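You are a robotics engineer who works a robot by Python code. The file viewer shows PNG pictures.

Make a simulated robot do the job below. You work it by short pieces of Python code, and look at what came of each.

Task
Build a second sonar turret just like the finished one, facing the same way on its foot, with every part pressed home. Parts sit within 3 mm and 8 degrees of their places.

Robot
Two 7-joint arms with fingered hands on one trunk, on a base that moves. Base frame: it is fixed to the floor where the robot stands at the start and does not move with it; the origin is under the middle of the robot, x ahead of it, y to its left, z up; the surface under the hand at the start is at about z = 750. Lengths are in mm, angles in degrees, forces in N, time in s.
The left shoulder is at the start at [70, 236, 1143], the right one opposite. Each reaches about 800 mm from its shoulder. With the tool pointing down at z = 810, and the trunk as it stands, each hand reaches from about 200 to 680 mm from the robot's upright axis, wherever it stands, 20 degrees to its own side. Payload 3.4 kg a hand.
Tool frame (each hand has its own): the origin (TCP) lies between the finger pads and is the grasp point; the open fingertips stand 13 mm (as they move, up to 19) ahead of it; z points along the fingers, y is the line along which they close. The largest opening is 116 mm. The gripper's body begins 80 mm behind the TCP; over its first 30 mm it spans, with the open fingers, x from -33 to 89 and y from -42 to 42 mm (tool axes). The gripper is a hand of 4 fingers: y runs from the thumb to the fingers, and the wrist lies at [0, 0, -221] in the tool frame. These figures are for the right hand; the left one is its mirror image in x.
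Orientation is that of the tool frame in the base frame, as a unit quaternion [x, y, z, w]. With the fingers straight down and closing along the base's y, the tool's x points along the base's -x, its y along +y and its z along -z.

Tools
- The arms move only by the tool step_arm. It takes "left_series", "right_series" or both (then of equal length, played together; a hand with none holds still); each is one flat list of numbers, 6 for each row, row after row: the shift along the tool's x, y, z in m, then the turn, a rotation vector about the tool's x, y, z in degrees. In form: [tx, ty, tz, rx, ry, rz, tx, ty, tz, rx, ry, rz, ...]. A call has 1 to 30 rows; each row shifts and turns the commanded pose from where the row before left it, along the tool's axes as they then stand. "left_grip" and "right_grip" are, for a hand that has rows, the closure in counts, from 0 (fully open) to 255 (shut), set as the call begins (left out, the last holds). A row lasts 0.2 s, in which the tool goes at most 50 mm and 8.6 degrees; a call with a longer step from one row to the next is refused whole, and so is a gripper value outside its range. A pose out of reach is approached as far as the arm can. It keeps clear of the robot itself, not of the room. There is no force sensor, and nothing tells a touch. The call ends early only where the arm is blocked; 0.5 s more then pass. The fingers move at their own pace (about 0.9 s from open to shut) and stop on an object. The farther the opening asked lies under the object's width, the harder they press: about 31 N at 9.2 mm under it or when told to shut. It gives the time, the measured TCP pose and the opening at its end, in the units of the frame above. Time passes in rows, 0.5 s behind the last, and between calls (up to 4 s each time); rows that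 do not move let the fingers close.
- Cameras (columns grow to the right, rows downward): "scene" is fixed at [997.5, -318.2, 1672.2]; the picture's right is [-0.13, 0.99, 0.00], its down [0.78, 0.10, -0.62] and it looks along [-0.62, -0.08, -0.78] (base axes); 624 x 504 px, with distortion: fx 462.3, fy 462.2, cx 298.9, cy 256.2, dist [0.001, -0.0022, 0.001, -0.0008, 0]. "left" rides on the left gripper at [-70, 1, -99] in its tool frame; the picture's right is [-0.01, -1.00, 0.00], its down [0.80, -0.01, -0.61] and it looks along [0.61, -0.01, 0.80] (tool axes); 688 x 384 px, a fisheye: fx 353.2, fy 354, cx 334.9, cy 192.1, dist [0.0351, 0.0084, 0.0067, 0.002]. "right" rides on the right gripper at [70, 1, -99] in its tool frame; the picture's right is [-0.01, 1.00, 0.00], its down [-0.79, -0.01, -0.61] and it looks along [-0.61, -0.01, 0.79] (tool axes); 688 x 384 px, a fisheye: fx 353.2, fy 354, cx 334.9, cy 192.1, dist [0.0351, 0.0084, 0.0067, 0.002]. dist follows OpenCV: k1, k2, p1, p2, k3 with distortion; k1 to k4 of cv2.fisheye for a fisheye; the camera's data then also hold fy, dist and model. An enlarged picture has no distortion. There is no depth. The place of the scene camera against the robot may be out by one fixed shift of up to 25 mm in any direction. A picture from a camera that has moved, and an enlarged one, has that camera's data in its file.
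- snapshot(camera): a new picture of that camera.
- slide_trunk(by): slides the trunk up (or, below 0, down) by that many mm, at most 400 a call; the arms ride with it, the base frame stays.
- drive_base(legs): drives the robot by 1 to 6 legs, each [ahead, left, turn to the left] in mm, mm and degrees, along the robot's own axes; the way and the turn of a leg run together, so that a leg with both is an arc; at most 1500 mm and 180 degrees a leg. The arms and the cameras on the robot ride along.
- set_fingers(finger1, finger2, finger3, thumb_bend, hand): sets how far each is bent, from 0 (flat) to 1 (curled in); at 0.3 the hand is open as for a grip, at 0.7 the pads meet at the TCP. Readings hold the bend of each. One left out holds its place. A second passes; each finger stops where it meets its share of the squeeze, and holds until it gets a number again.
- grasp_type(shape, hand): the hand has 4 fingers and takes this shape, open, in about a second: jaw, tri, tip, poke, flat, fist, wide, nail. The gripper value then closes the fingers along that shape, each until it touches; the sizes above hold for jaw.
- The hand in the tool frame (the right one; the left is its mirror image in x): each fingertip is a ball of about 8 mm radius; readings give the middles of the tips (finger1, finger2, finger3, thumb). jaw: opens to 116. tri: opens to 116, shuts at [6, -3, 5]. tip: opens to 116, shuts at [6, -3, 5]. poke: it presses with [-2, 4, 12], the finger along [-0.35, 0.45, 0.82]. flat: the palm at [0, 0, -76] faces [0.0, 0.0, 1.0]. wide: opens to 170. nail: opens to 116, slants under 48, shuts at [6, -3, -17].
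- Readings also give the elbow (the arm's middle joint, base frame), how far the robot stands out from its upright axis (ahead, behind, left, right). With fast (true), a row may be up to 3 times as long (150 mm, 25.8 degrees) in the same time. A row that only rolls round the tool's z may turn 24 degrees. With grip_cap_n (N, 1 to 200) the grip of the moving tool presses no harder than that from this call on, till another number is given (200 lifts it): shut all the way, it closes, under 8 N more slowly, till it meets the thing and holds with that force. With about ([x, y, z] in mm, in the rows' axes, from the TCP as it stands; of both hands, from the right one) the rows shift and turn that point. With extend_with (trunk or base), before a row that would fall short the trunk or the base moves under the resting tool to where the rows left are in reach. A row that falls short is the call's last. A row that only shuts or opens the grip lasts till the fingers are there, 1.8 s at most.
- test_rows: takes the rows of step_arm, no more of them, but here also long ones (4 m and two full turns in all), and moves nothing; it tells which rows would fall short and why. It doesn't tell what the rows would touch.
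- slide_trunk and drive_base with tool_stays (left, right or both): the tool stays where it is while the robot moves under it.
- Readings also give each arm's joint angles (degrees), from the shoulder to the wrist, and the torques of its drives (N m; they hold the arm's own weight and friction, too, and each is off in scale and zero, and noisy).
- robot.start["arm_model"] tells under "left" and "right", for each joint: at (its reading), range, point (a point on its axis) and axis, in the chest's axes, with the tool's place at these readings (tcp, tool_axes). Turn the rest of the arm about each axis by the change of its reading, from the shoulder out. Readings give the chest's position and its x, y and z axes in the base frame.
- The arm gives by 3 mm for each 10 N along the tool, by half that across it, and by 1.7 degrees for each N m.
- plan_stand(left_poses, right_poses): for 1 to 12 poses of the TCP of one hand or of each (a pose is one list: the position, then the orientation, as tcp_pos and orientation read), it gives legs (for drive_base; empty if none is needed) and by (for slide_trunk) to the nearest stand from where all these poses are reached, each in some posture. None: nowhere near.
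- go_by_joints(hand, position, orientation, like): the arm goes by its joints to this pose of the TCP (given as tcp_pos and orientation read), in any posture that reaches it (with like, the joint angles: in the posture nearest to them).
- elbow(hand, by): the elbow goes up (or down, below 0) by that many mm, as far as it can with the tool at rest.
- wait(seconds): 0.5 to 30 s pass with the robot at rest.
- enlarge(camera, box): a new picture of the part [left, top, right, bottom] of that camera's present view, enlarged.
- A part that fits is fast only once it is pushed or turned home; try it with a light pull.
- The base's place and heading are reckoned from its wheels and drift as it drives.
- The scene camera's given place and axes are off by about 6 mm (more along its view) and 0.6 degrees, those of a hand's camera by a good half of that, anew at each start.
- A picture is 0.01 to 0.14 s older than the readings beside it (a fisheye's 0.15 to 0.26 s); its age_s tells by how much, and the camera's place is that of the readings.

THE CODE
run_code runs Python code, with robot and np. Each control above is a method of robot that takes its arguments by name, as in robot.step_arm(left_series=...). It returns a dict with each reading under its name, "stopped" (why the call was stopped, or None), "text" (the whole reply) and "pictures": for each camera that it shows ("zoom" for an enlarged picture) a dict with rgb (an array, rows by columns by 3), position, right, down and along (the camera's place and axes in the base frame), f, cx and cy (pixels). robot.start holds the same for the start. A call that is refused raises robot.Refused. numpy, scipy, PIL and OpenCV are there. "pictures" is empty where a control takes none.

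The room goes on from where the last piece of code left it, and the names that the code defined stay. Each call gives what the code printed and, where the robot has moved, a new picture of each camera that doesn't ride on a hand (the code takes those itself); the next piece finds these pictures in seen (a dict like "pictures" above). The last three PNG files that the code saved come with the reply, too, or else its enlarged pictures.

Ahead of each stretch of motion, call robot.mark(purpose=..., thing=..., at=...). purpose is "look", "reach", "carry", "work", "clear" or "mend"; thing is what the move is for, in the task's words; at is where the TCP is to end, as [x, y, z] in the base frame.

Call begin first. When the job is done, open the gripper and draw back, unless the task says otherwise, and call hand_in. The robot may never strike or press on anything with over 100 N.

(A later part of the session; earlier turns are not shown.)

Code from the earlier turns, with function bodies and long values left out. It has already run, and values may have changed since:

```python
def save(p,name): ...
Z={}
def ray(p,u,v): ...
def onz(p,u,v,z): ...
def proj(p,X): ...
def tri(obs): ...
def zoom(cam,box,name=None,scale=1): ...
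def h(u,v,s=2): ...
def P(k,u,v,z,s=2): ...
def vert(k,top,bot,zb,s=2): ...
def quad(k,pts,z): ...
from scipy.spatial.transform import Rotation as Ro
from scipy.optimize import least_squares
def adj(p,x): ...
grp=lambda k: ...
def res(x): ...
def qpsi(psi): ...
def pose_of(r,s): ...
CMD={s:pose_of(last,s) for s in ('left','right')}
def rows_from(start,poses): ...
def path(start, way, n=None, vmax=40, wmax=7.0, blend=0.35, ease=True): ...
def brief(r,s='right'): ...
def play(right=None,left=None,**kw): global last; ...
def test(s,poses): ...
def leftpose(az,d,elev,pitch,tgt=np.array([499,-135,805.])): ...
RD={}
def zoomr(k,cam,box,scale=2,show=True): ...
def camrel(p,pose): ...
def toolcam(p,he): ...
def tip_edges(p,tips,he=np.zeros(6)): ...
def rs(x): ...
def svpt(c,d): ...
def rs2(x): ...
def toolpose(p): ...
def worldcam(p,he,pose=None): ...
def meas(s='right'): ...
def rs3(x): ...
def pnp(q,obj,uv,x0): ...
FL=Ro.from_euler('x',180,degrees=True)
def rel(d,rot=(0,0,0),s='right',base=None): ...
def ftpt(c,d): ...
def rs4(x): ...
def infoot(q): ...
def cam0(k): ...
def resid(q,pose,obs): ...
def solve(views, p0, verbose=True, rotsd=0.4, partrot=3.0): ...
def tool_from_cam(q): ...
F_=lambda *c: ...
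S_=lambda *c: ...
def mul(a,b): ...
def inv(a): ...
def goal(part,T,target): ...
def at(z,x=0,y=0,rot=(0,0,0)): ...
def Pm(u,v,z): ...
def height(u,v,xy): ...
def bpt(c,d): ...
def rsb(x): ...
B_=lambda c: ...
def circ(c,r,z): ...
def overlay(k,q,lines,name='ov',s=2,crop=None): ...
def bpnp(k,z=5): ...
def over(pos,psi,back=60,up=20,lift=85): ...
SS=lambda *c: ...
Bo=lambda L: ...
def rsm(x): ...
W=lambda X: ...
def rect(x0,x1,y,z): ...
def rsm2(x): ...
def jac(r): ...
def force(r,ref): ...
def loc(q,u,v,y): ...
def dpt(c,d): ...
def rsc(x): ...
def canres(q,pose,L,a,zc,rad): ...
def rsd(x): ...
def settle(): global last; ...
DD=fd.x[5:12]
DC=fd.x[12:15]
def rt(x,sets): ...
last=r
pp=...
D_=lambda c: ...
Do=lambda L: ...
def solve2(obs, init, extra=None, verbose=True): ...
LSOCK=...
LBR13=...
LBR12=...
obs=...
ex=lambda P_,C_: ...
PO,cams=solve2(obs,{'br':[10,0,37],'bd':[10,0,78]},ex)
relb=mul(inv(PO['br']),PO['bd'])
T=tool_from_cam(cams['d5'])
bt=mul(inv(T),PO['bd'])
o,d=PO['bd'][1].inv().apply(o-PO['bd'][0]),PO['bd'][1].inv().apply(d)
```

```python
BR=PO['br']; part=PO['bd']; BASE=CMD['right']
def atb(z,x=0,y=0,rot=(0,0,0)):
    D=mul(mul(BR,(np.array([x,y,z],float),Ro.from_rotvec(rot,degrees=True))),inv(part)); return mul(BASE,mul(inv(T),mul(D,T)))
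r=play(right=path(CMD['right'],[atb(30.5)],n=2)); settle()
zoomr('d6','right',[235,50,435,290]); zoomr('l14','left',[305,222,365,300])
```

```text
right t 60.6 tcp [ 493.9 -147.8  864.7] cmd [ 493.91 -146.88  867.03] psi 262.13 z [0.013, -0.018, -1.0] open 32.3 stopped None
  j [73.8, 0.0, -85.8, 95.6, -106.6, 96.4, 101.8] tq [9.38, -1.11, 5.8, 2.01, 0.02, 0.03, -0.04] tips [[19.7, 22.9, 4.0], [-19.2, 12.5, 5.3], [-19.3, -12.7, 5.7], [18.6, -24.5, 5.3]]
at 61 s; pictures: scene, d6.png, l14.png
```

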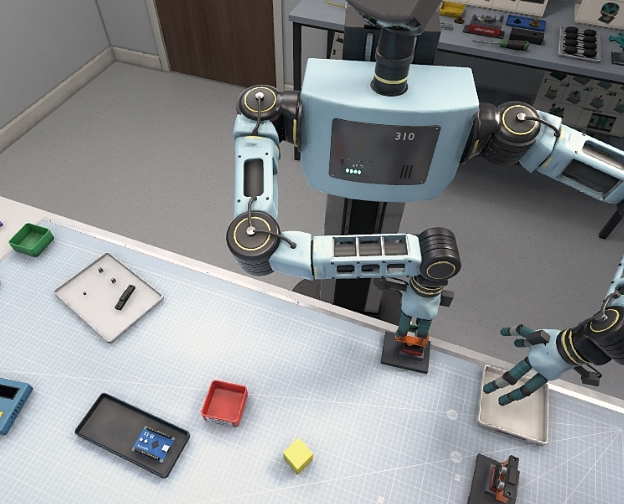

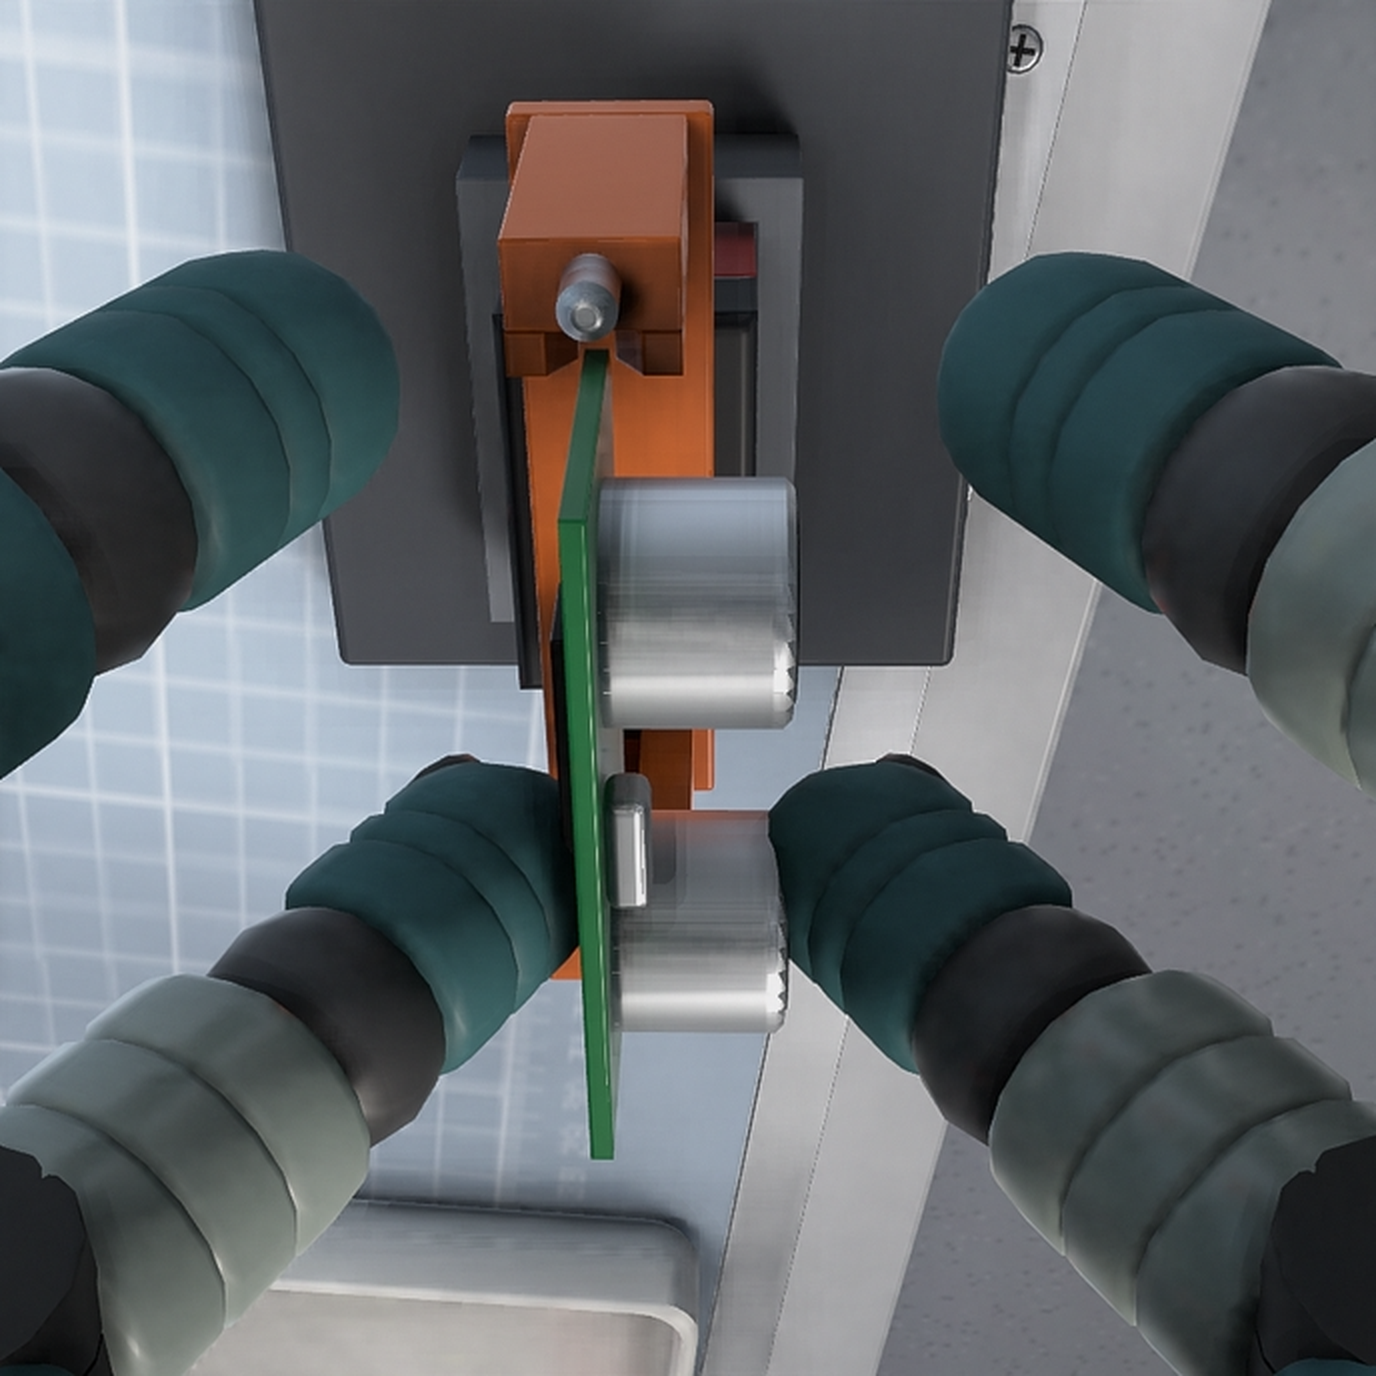

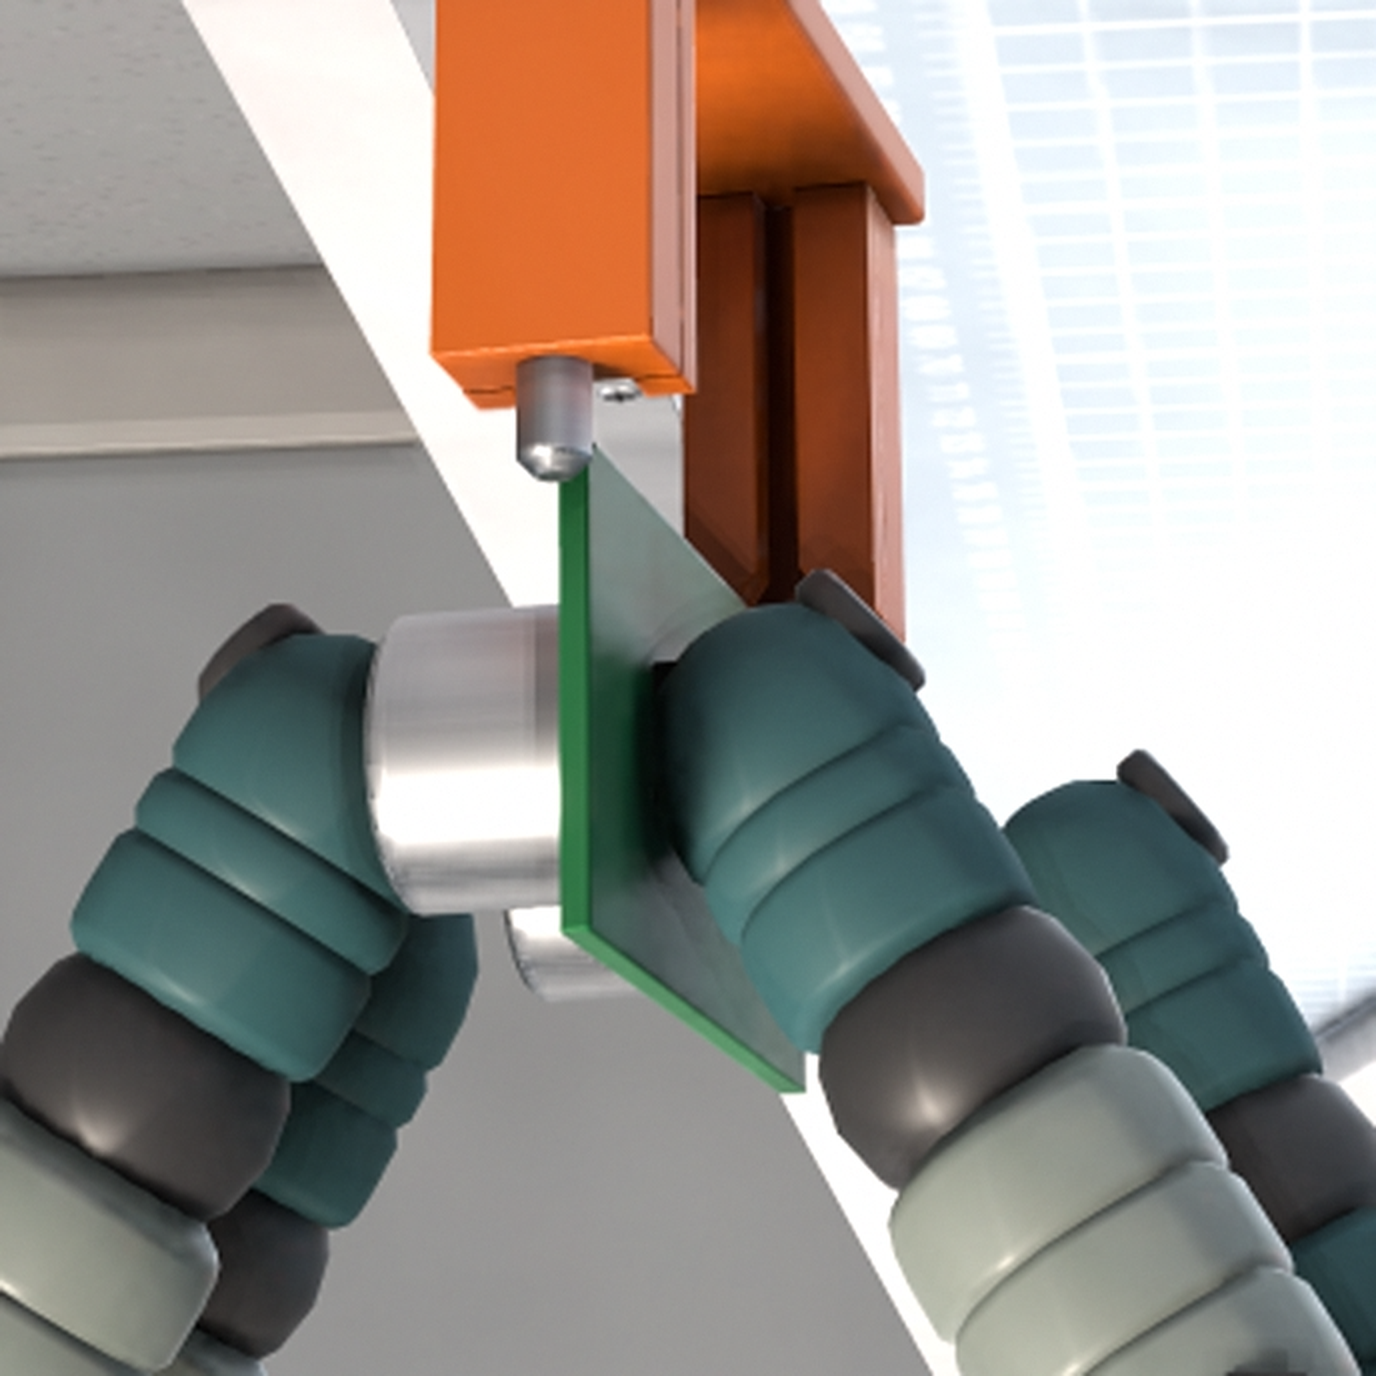

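```python
BD5=Do([('L t H',558,521),('L -t H',584,521),('-L t H',591,1160),('-L -t H',613,1160),('L t 0',585,350),('L -t 0',608,350)])
Z['l13x']=adj(Z['l13'],np.zeros(6)); 
for k_ in ('position','right','down','along'): Z['l13x'][k_]=Z['l14'][k_]
RD['l13x']=RD['l14']
obs=[('d6','r',None,[(F_('o',1,1),456,180),(F_('o',1,-1),803,178),(F_('ob',1,1),469,136),(F_('ob',1,-1),797,134),(F_('o',-1,1),491,622)]),
     ('d6','r','br',Bo([('xo w H',498,239),('xo -w H',682,238),('xm w H',505,333),('xm -w H',682,332),('xi w H',509,376),('xi -w H',683,375),('xi wc H',548,376),('xi -wc H',644,375),('xo w 0',529,115),('xo -w 0',686,114),('xp 0 Hp',585,317),('-Lp -Wp 0',714,790)])),
     ('d6','r','bd',BD5),('l13x','l',None,LSOCK),('l13x','l','br',LBR13),('l14','l','br',LBR12),
     ('l14','l','bd',Do([('-L -t H',561,932),('-L t H',588,928),('L t H',806,1091),('L -t H',782,1093)])+[([D_('-L t 0'),D_('-L t H')],588,490),([D_('-L -t 0'),D_('-L -t H')],560,490)])]
ex=lambda P_,C_:list(np.array(canres(C_['d6'],P_['bd'],[(1,700,478),(1,700,728),(-1,700,811),(-1,700,1032)],*DC))/0.1)
PO,cams=solve2(obs,{'br':[10,0,37],'bd':[10,0,68]},ex)
relb=mul(inv(PO['br']),PO['bd']); print('board in bracket',relb[0],relb[1].as_rotvec(degrees=True))
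T=tool_from_cam(cams['d6']); print('tool',T[0],(T[1]*FL.inv()).as_rotvec(degrees=True))
```

```text
br [ 9.74 -0.26 36.7  -0.02 -0.09  0.15] sd [0.15 0.13 0.12 0.17 0.17 0.1 ]
bd [10.61 -0.58 67.61 -0.43  0.38  0.01] sd [0.23 0.21 0.16 0.19 0.18 0.11]
 cam [[ 1.53  1.71 -1.71  0.11 -0.18 -0.01]
 [ 1.12  0.18 -2.28  0.03  0.25  0.19]]
 res [-0.2 -0.5 -0.3 -0.2  0.5 -0.   0.2  0.2  0.   0.5  0.2  0.8 -0.6  0.7 -0.  -0.5  0.  -0.5 -0.5 -0.4 -0.2 -0.4 -0.5 -0.5 -0.3 -0.3  0.9  0.3 -0.1
  0.2  0.8  0.1 -0.3  1.1 -0.5  0.5  0.8  0.6  0.2 -0.   0.3  0.1 -0.3 -0.2  0.2 -0.2 -0.6  0.8  0.2  1.2  0.5  0.5  0.  -0.3 -0.2 -0.6 -0.2 -0.5
  0.4 -0.7 -0.   0.  -0.4  1.  -0.5 -0.1 -0.2 -0.2  0.4 -0.9 -0.  -0.2  0.7  0.3  0.3 -0.5  0.5  0.8  0.1  0.9  0.1  1.2  0.3  0.7 -0.7  1.1  0.8
  1.6 -0.5 -0.7  1.1 -1.1 -0.3 -0.7  0.1 -0.6 -0.4 -1.2  0.2  0.5 -0.5 -0.3 -0.6  0.8 -0.6  0.6  0.2 -2.8 -0.2 -0.2  1.3  0.8  0.5 -0.1 -0.4 -0.4
  0.1 -0.3 -0.6 -0.3 -0.8  0.1]
board in bracket [ 0.93 -0.33 30.91] [-0.41  0.47 -0.14]
tool [19.12 -5.56 84.11] [ 0.72 -0.47  0.17]
at 61 s; pictures: none, as the robot has not moved
```

```python
BR=PO['br']; part=PO['bd']; BASE=CMD['right']; REF=last
r=play(right=[atb(z) for z in (30,27.5,24,19,13,8,5)]); settle(); print(force(last,REF))
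zoomr('d7','right',[235,50,435,290]); zoomr('l15','left',[270,135,400,275])
```

```text
right t 62.9 tcp [ 492.8 -145.7  840. ] cmd [ 494.28 -146.06  841.14] psi 262.60 z [0.019, -0.031, -0.999] open 32.3 stopped None
  j [72.2, -0.7, -88.7, 93.6, -108.8, 94.3, 100.9] tq [9.24, -1.38, 5.67, 1.86, -0.02, 0.06, -0.07] tips [[19.7, 22.9, 4.0], [-19.2, 12.5, 5.3], [-19.3, -12.7, 5.7], [18.6, -24.5, 5.3]]
[-0.09 -0.07 -0.03]
at 63 s; pictures: scene, d7.png, l15.png
```

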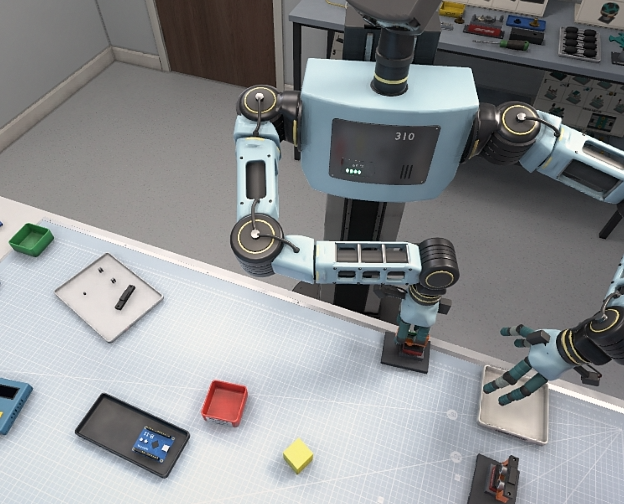

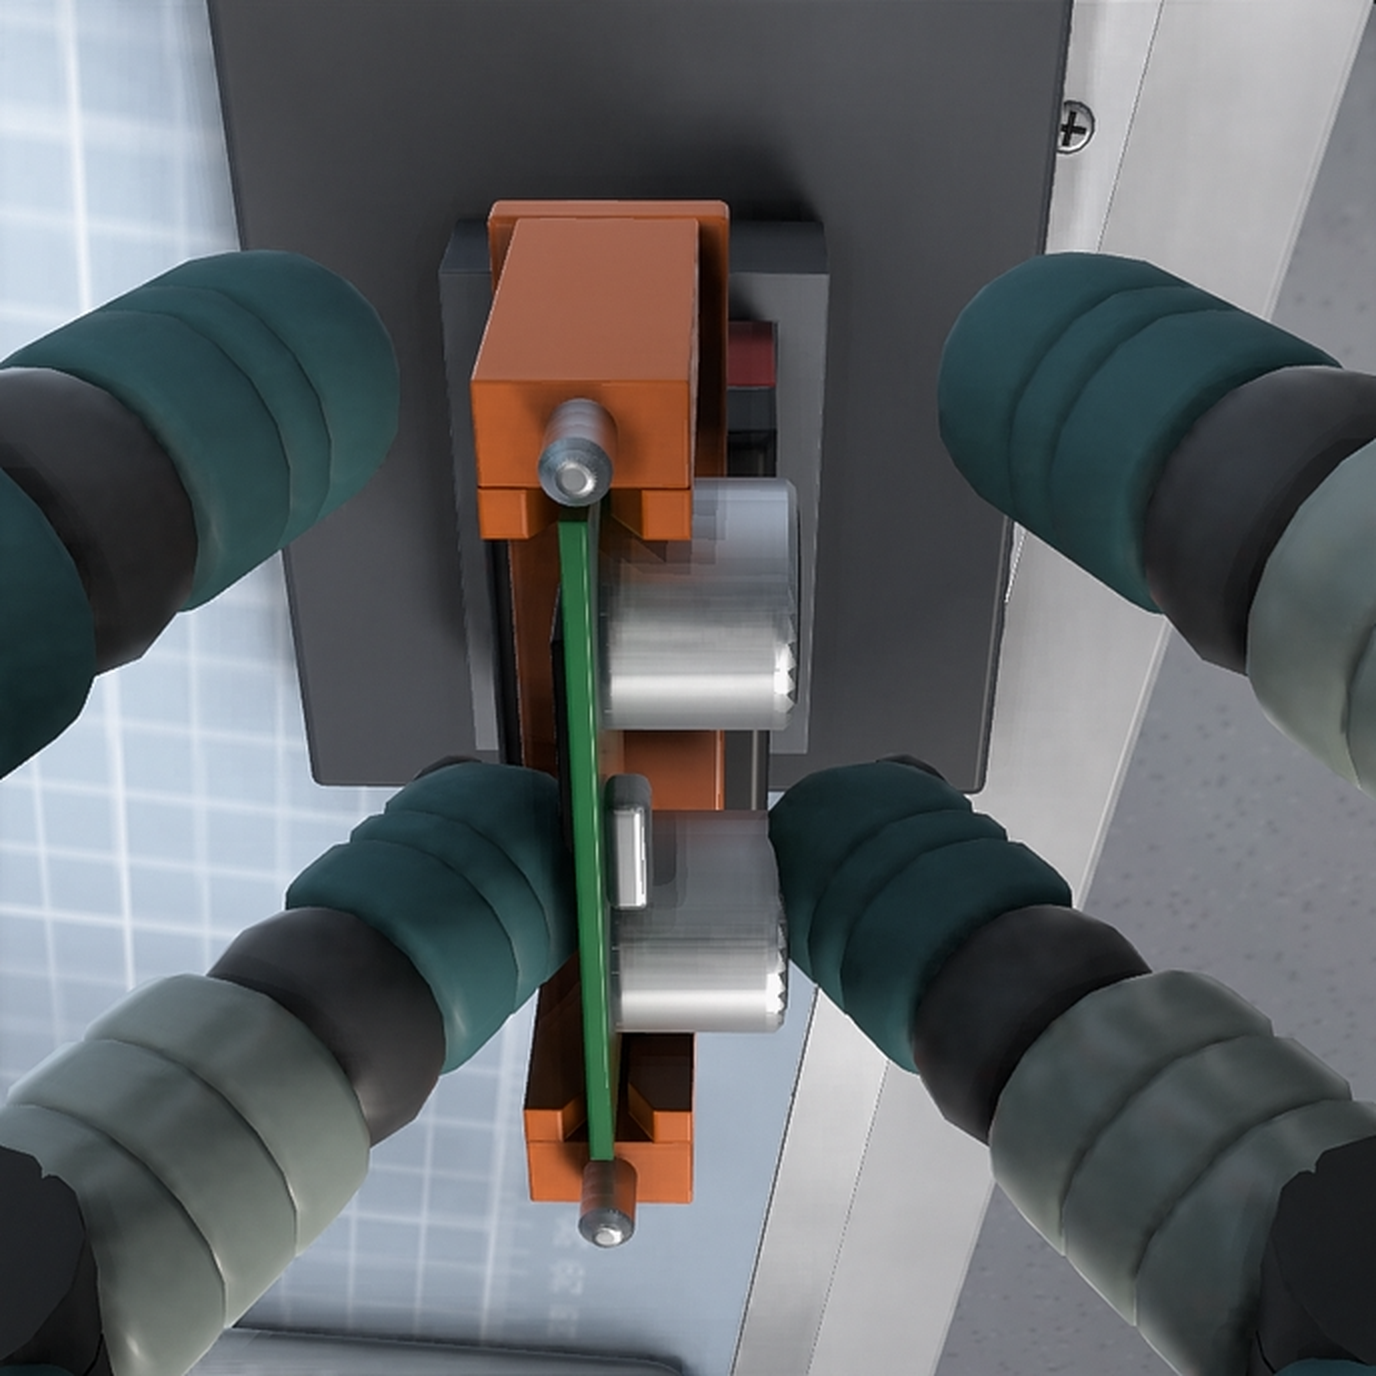

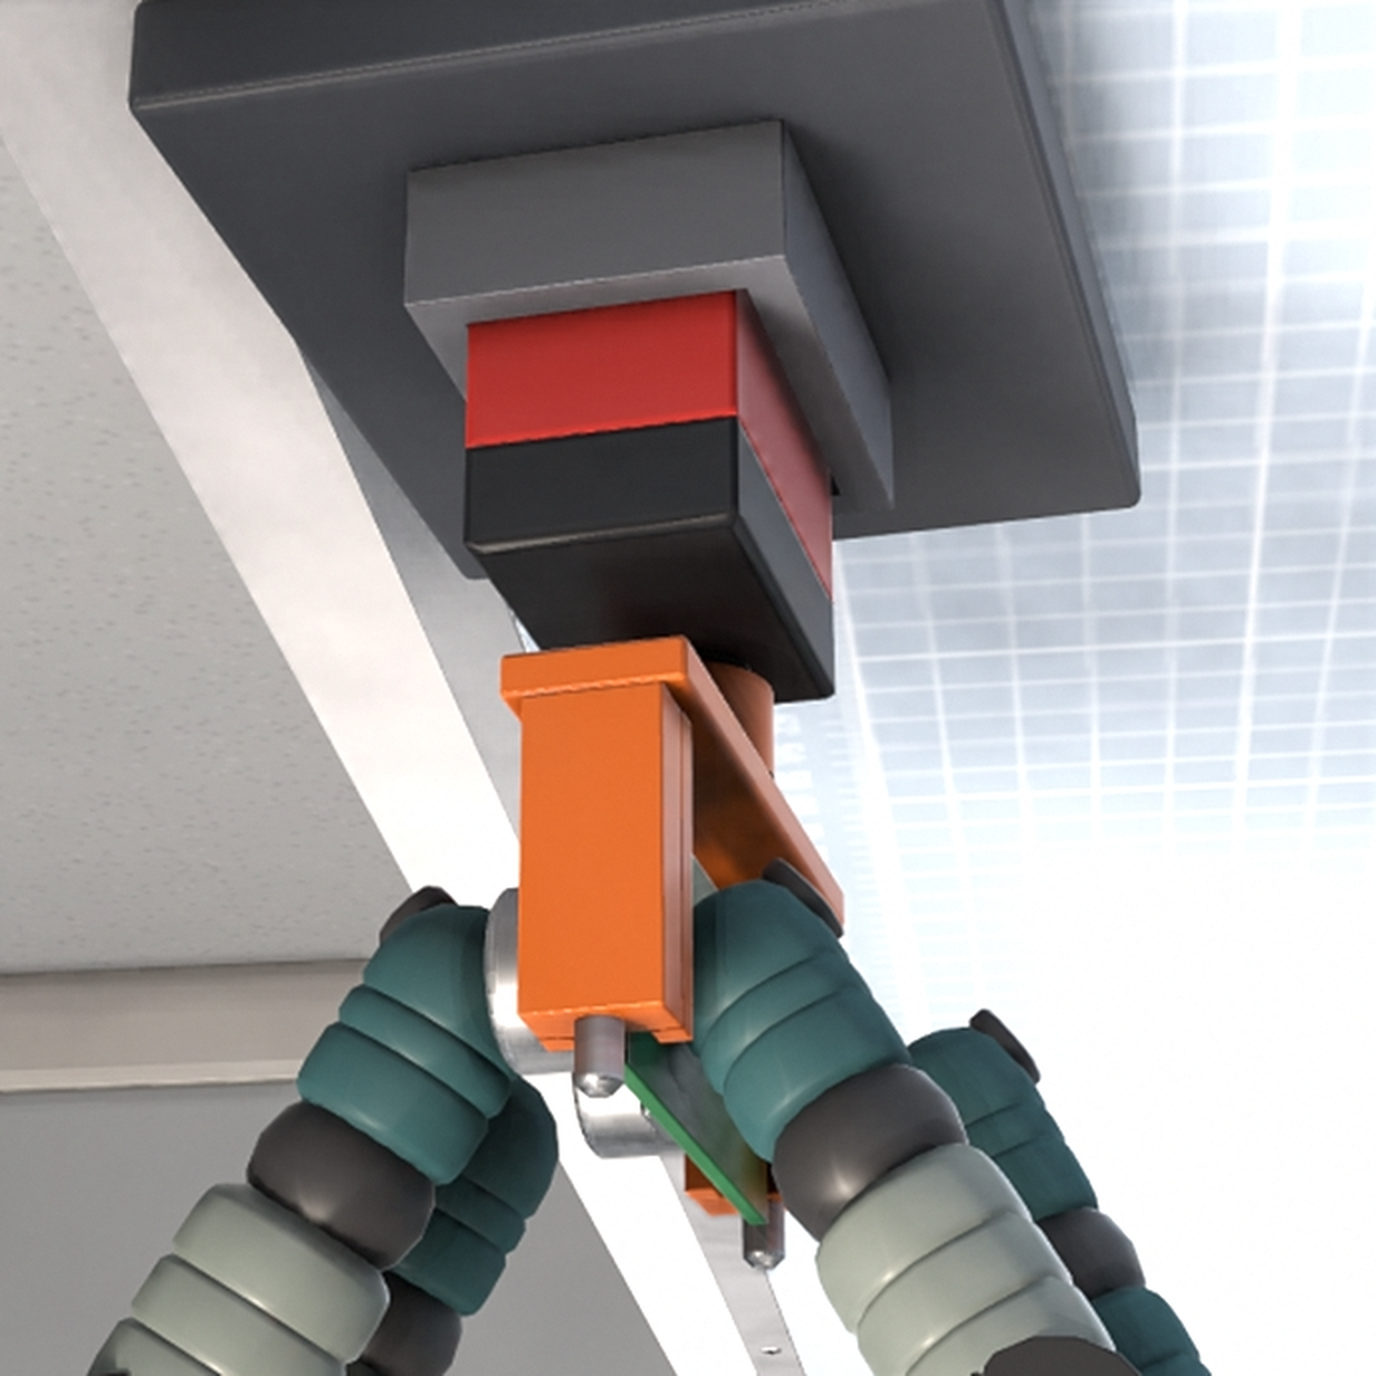

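```python
robot.mark(purpose='work',thing='sonar board',at=[494,-146,836])
REF=last
r=play(right=[atb(z) for z in (2.5,0,-2,-4,-5.5)]); settle(); print(force(last,REF))
zoomr('d8','right',[235,50,435,290]); zoomr('l16','left',[270,135,400,275])
```

```text
right t 64.7 tcp [ 493.7 -146.8  833.3] cmd [ 494.27 -146.13  830.64] psi 262.61 z [0.021, -0.024, -0.999] open 32.3 stopped None
  j [71.6, -0.5, -89.3, 93.5, -109.5, 93.3, 100.7] tq [6.66, -0.24, 2.47, 0.85, 0.02, 0.3, -0.1] tips [[19.7, 22.9, 4.0], [-19.2, 12.5, 5.3], [-19.3, -12.7, 5.7], [18.6, -24.5, 5.3]]
[ 1.57  0.53 -9.86]
at 65 s; pictures: scene, d8.png, l16.png
```

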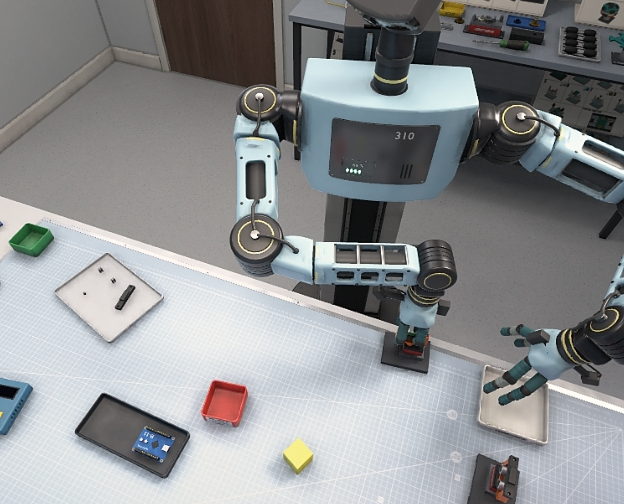

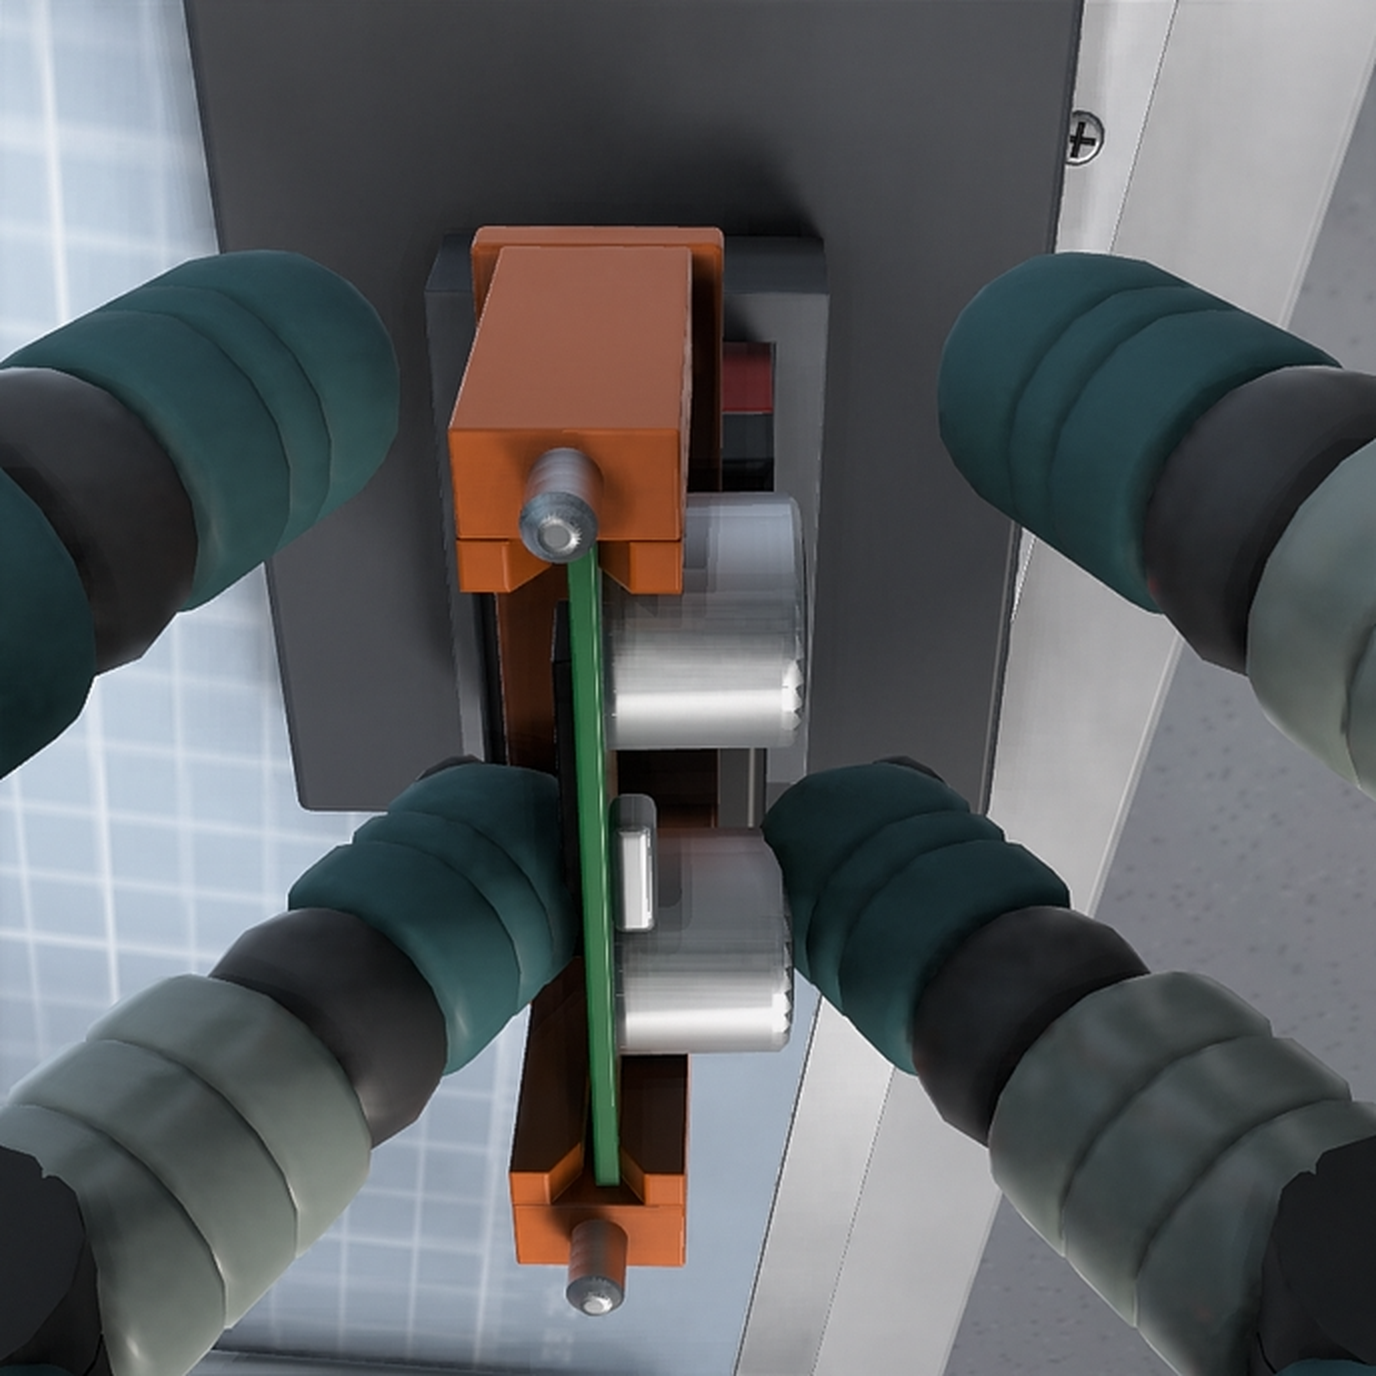

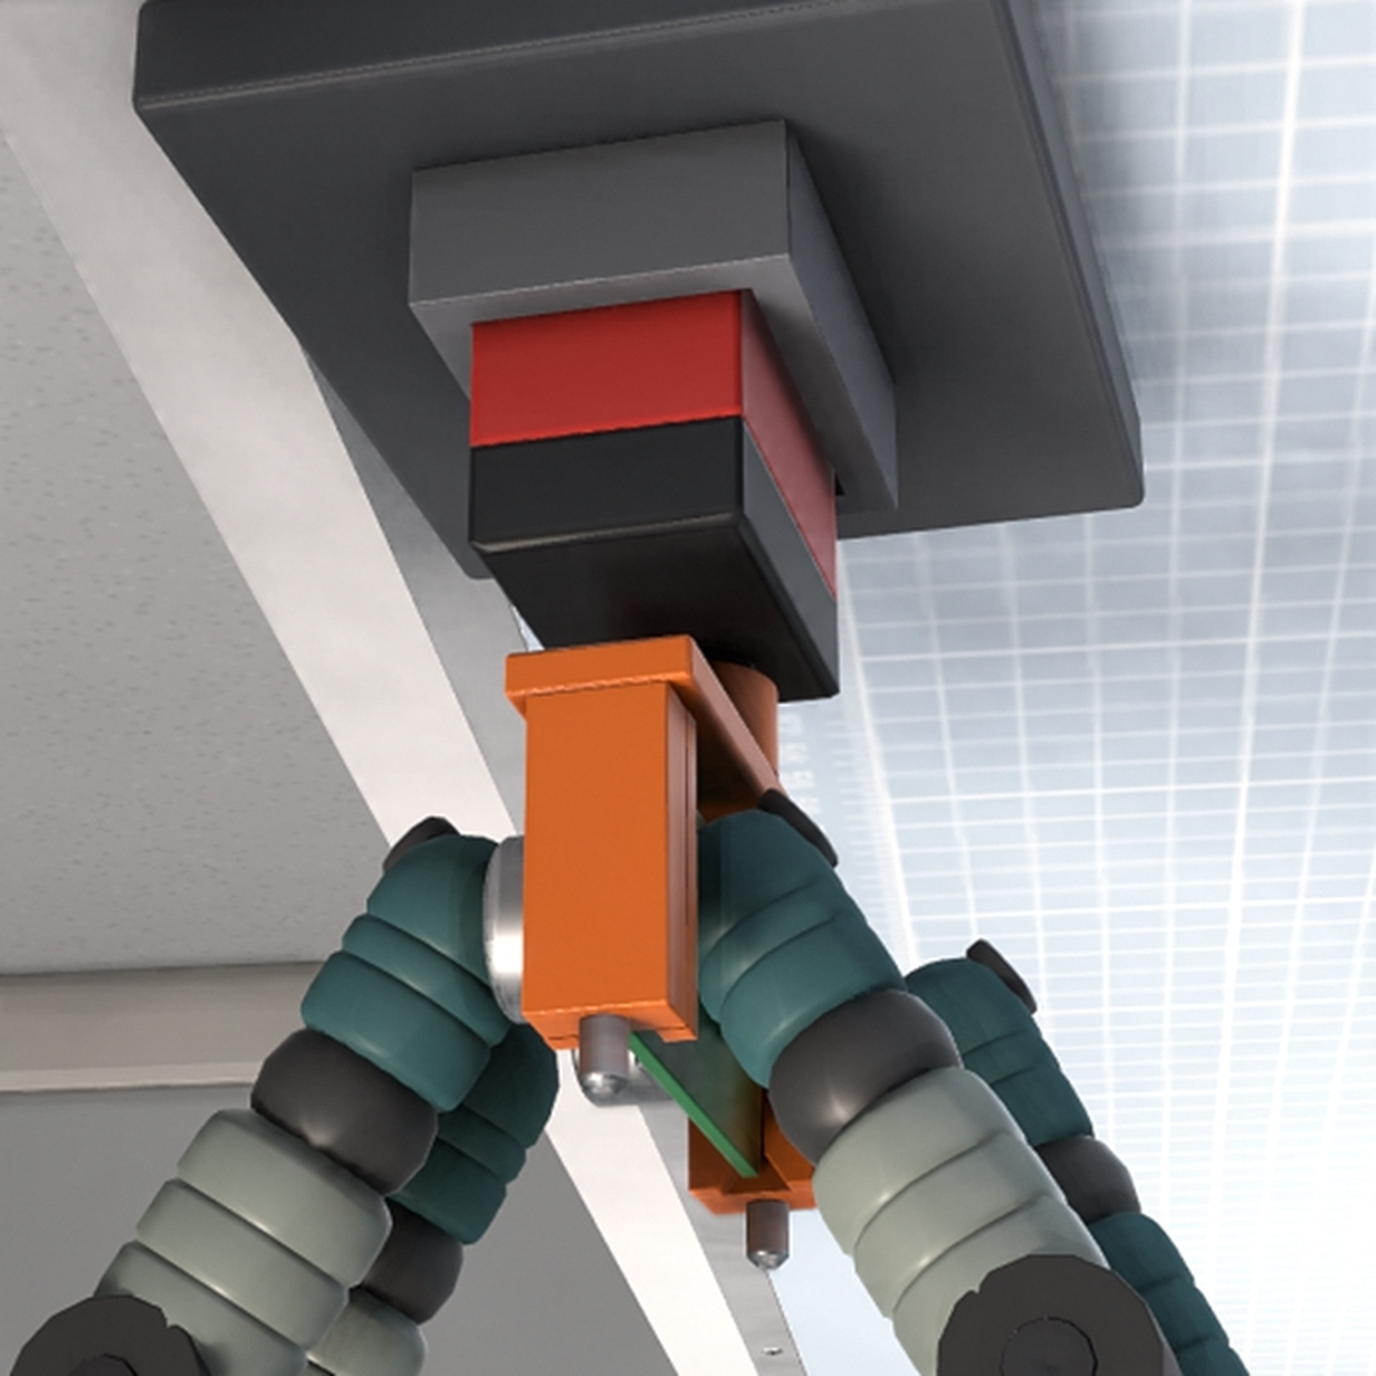

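```python
obs=[('d8','r',None,[(F_('o',1,1),425,291),(F_('o',1,-1),829,293),(F_('ob',1,1),442,236),(F_('ob',1,-1),822,238)]),
     ('d8','r','br',Bo([('xo w H',448,430),('xo -w H',680,431),('xm w H',457,540),('xm -w H',682,541),('xi w H',461,593),('xi -w H',682,594),('xi wc H',510,593),('xi -wc H',633,594),('xo w 0',501,247),('xo -w 0',688,248),('xp 0 Hp',556,537),('-xi w H',510,1173),('-xi -w H',687,1175),('-xo w H',517,1264),('-xo -w H',686,1266),('-xp 0 Hp',595,1305)])),
     ('d8','r','bd',Do([('-L t H',597,1186),('-L -t H',620,1186),('xc yc z1',553,661),('xc yc z0',555,601)])+[([D_('-L t H'),D_('L t H')],568,570),([D_('-L -t H'),D_('L -t H')],594,570)]),
     ('l16','l',None,[(X,u+5,v-1) for X,u,v in LSOCK]),('l16','l','br',[(X,u+5,v-1) for X,u,v in LBR13]),
     ('l16','l','bd',Do([('L t H',758,1175),('L -t H',744,1177)])+[([D_('-L t H'),D_('L t H')],641,1036)])]
ex=lambda P_,C_:list(np.array(canres(C_['d8'],P_['bd'],[(1,740,493),(1,700,749),(-1,700,829),(-1,700,1052)],*DC))/0.1)
P8,c8=solve2(obs,{'br':[10,0,37],'bd':[10,0,38]},ex)
relb=mul(inv(P8['br']),P8['bd']); print('board in bracket',relb[0],relb[1].as_rotvec(degrees=True),'can centre z',relb[0][2]+DC[1])
```

```text
br [ 9.83 -0.24 36.71 -0.03 -0.16  0.17] sd [0.14 0.12 0.12 0.18 0.17 0.12]
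bd [ 9.59  0.26 38.1   2.36 -0.27  0.2 ] sd [0.16 0.18 0.15 0.37 0.25 0.15]
 cam [[ 0.54  1.48 -1.68  0.06 -0.28 -0.08]
 [ 1.71 -0.17 -1.36 -0.1   0.27  0.14]]
 res [-0.5  0.1 -0.5  0.3  1.1 -0.4 -0.1 -0.3 -0.   0.9 -0.1  1.   0.1  0.2 -0.8  0.3  0.2 -0.9 -0.6 -0.7  0.2 -0.8 -0.7 -0.9 -0.2 -0.1  1.  -0.3  0.7
 -0.1  0.5  0.2 -1.   0.3  0.8  0.3 -0.2  0.4  0.4  0.4 -0.2 -0.2 -0.4 -0.5 -0.3  0.5  0.7  1.2  0.4 -1.  -0.5  0.8  0.2  1.6 -0.1  0.1  0.1 -0.3
 -0.3 -0.4 -0.1 -0.5  0.4 -0.4  0.3 -0.1 -0.2  0.9 -0.4 -0.3  0.1 -0.1  0.6 -0.7  0.2 -0.4  0.3 -0.4 -0.  -1.1  0.1  0.4 -0.2  0.6 -0.3  0.9 -0.1
  0.1  1.1  0.2 -0.1 -0.5 -1.  -0.3  0.2 -0.9 -0.2]
board in bracket [-0.24  0.5   1.39] [ 2.38 -0.12  0.02] can centre z 13.571480910950683
at 65 s; pictures: none, as the robot has not moved
```

```python
r=play(right=[atb(z) for z in (-1.5,2.3)]); settle(); print(force(last,REF))
zoomr('d9','right',[235,50,435,290]); zoomr('l17','left',[270,135,400,275])
```

```text
right t 66.0 tcp [ 493.2 -146.6  836.3] cmd [ 494.27 -146.08  838.44] psi 262.60 z [0.018, -0.029, -0.999] open 32.3 stopped None
  j [72.0, -0.6, -89.0, 93.6, -109.0, 94.0, 100.9] tq [10.1, -2.26, 5.99, 1.6, 0.08, 0.21, -0.05] tips [[19.7, 22.9, 4.0], [-19.2, 12.5, 5.3], [-19.3, -12.7, 5.7], [18.6, -24.5, 5.3]]
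[-0.08 -0.19  0.04]
at 67 s; pictures: scene, d9.png, l17.png
```

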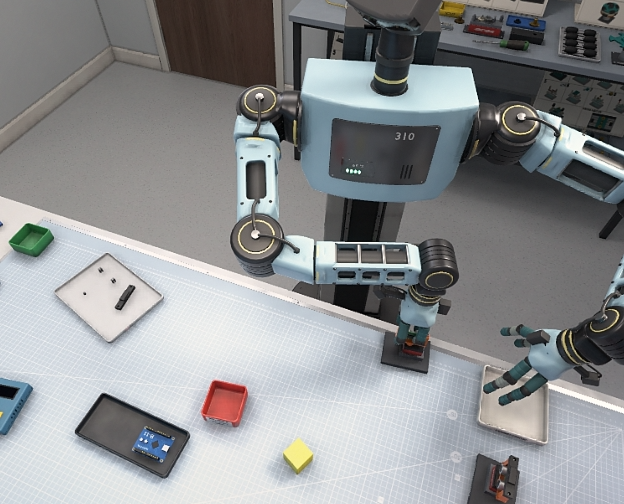

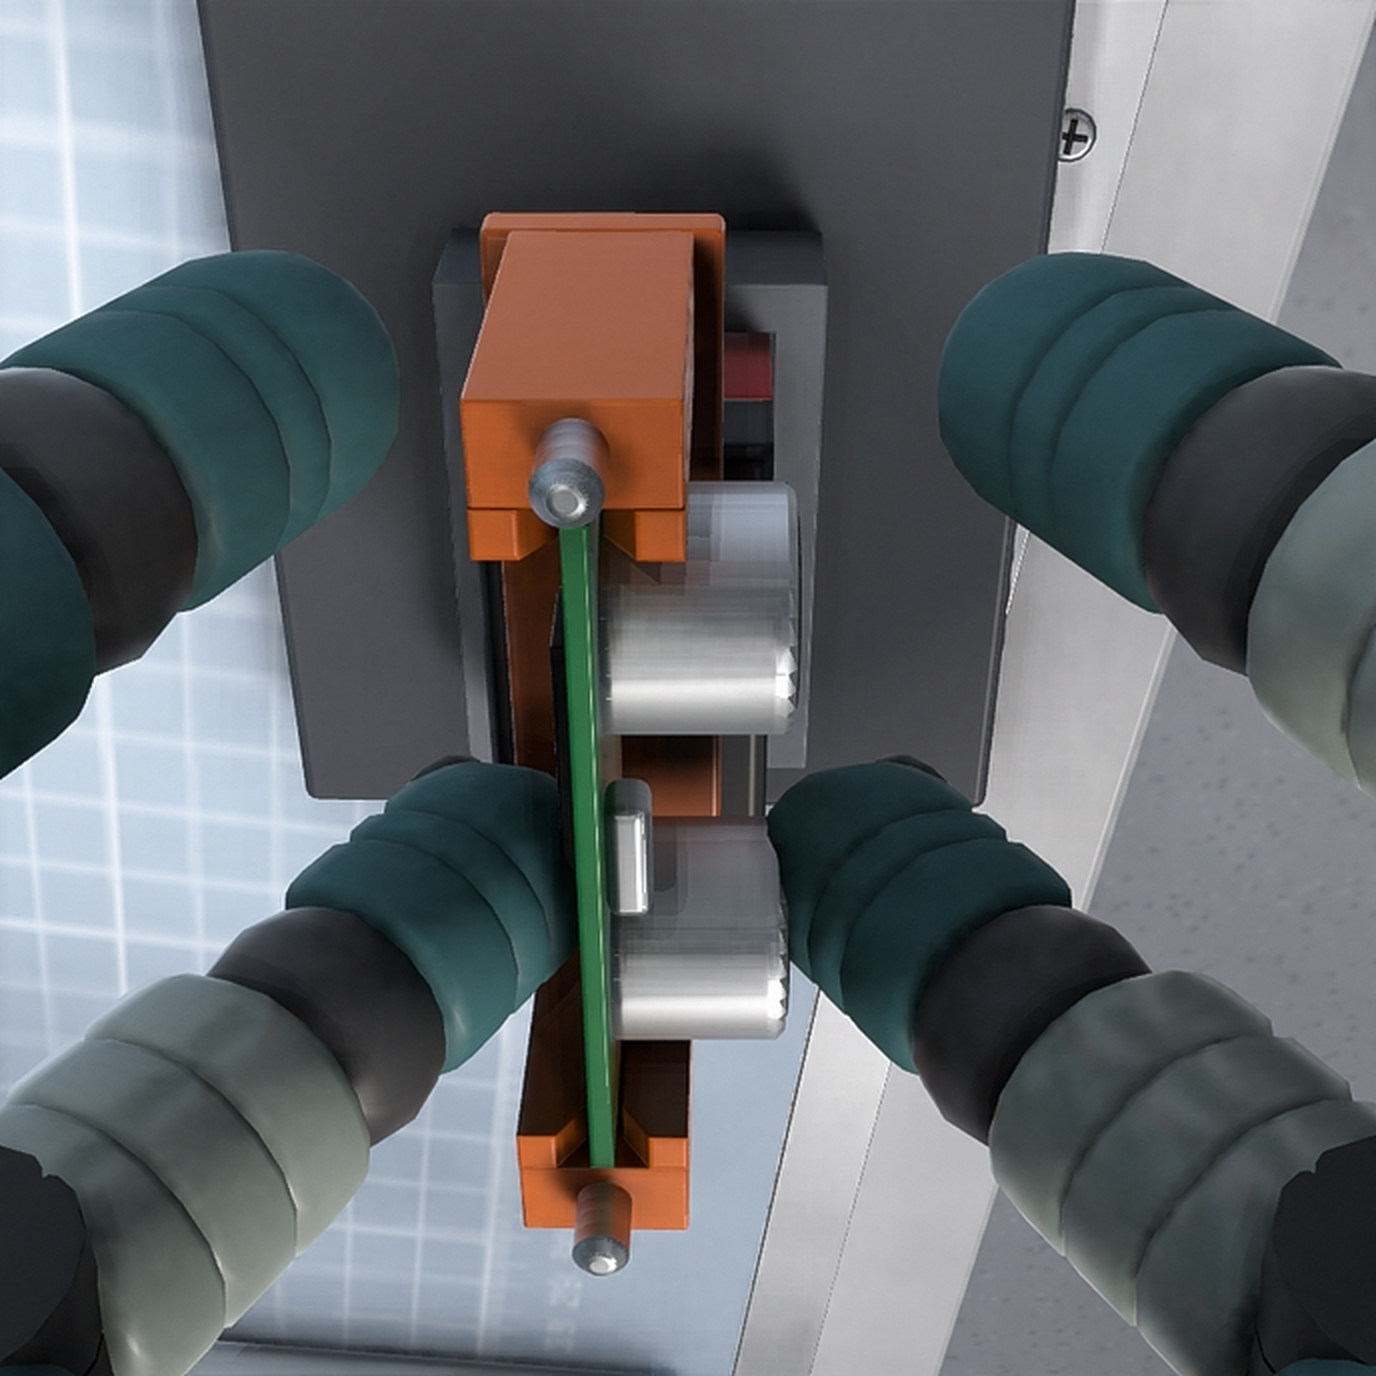

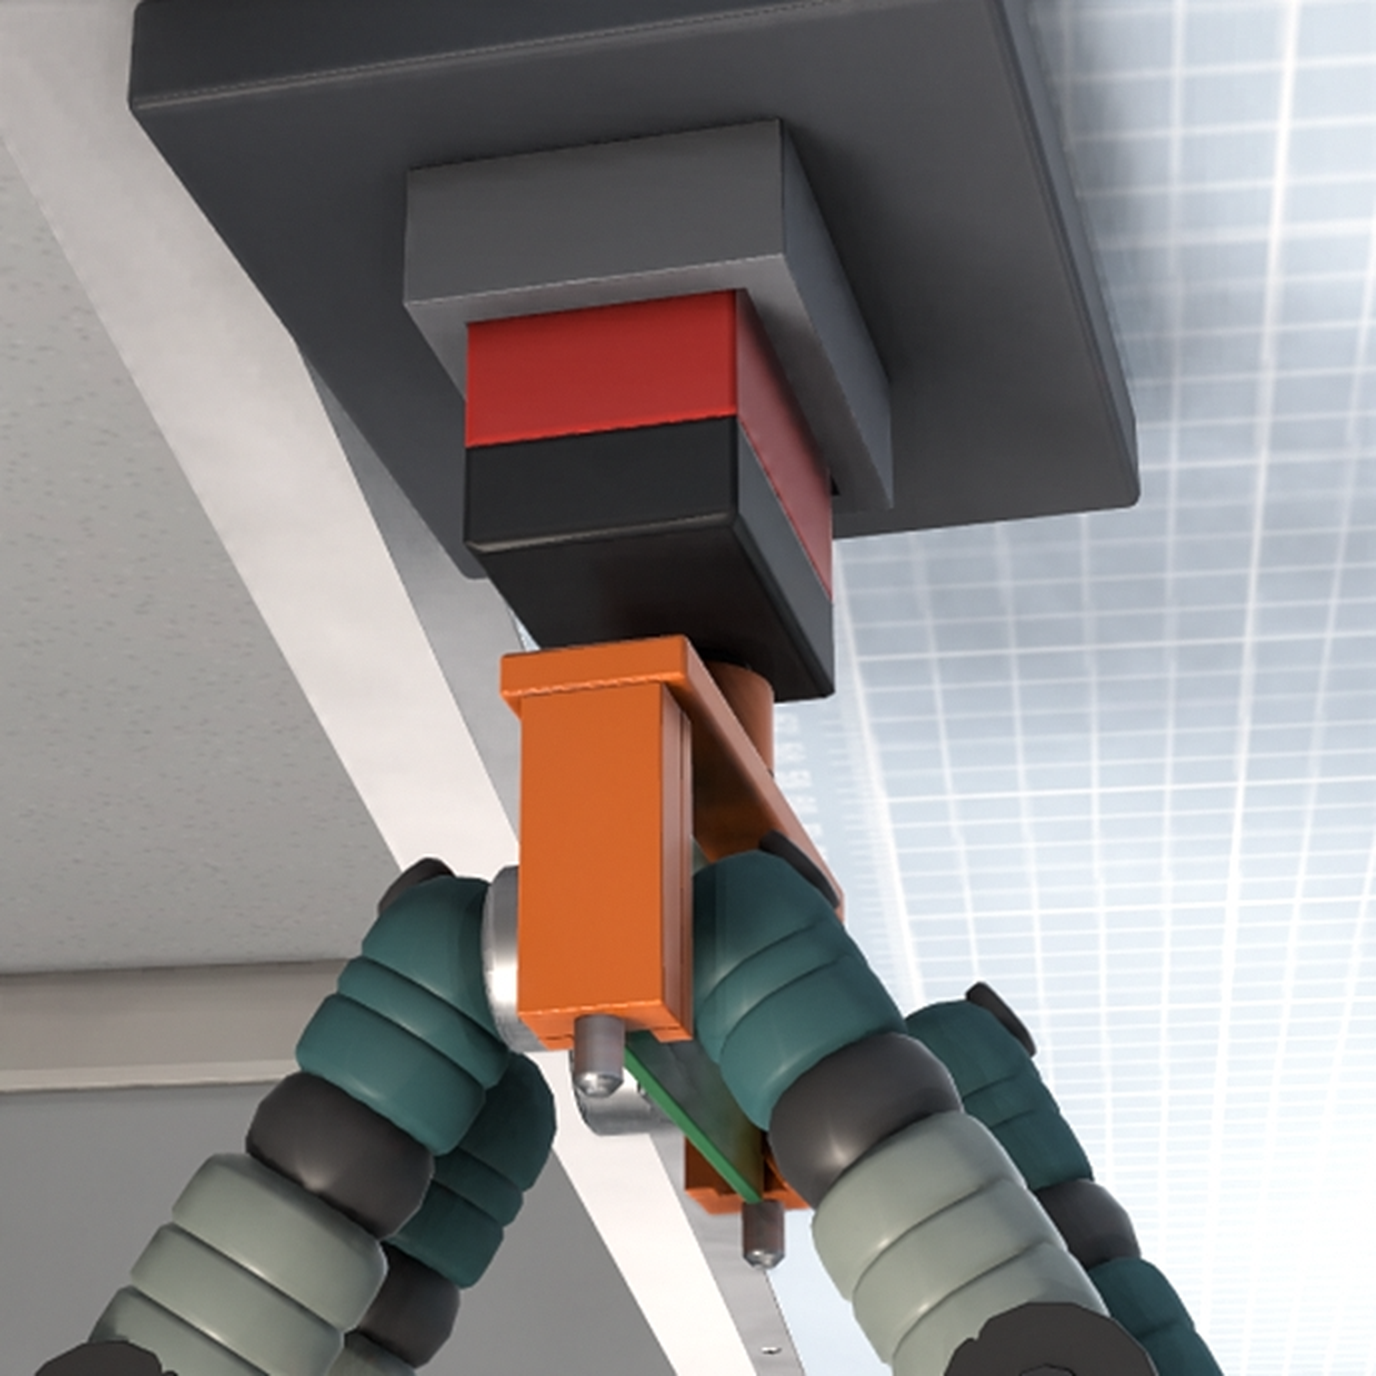

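```python
r=play(right=[atb(z) for z in (-1,-4,-6.5,-8.5,-10.5)]); settle(); print(force(last,REF))
zoomr('d10','right',[235,50,435,290]); zoomr('l18','left',[270,135,400,275])
```

```text
right t 68.0 tcp [ 493.6 -147.2  828.7] cmd [ 494.27 -146.17  825.64] psi 262.61 z [0.023, -0.023, -0.999] open 32.3 stopped None
  j [71.2, -0.5, -89.8, 93.2, -110.0, 92.7, 100.7] tq [6.25, -0.63, 2.08, 0.84, 0.36, 0.05, -0.11] tips [[19.7, 22.9, 4.0], [-19.2, 12.5, 5.3], [-19.3, -12.7, 5.7], [18.6, -24.5, 5.3]]
[ -0.3   -0.41 -11.58]
at 69 s; pictures: scene, d10.png, l18.png
```

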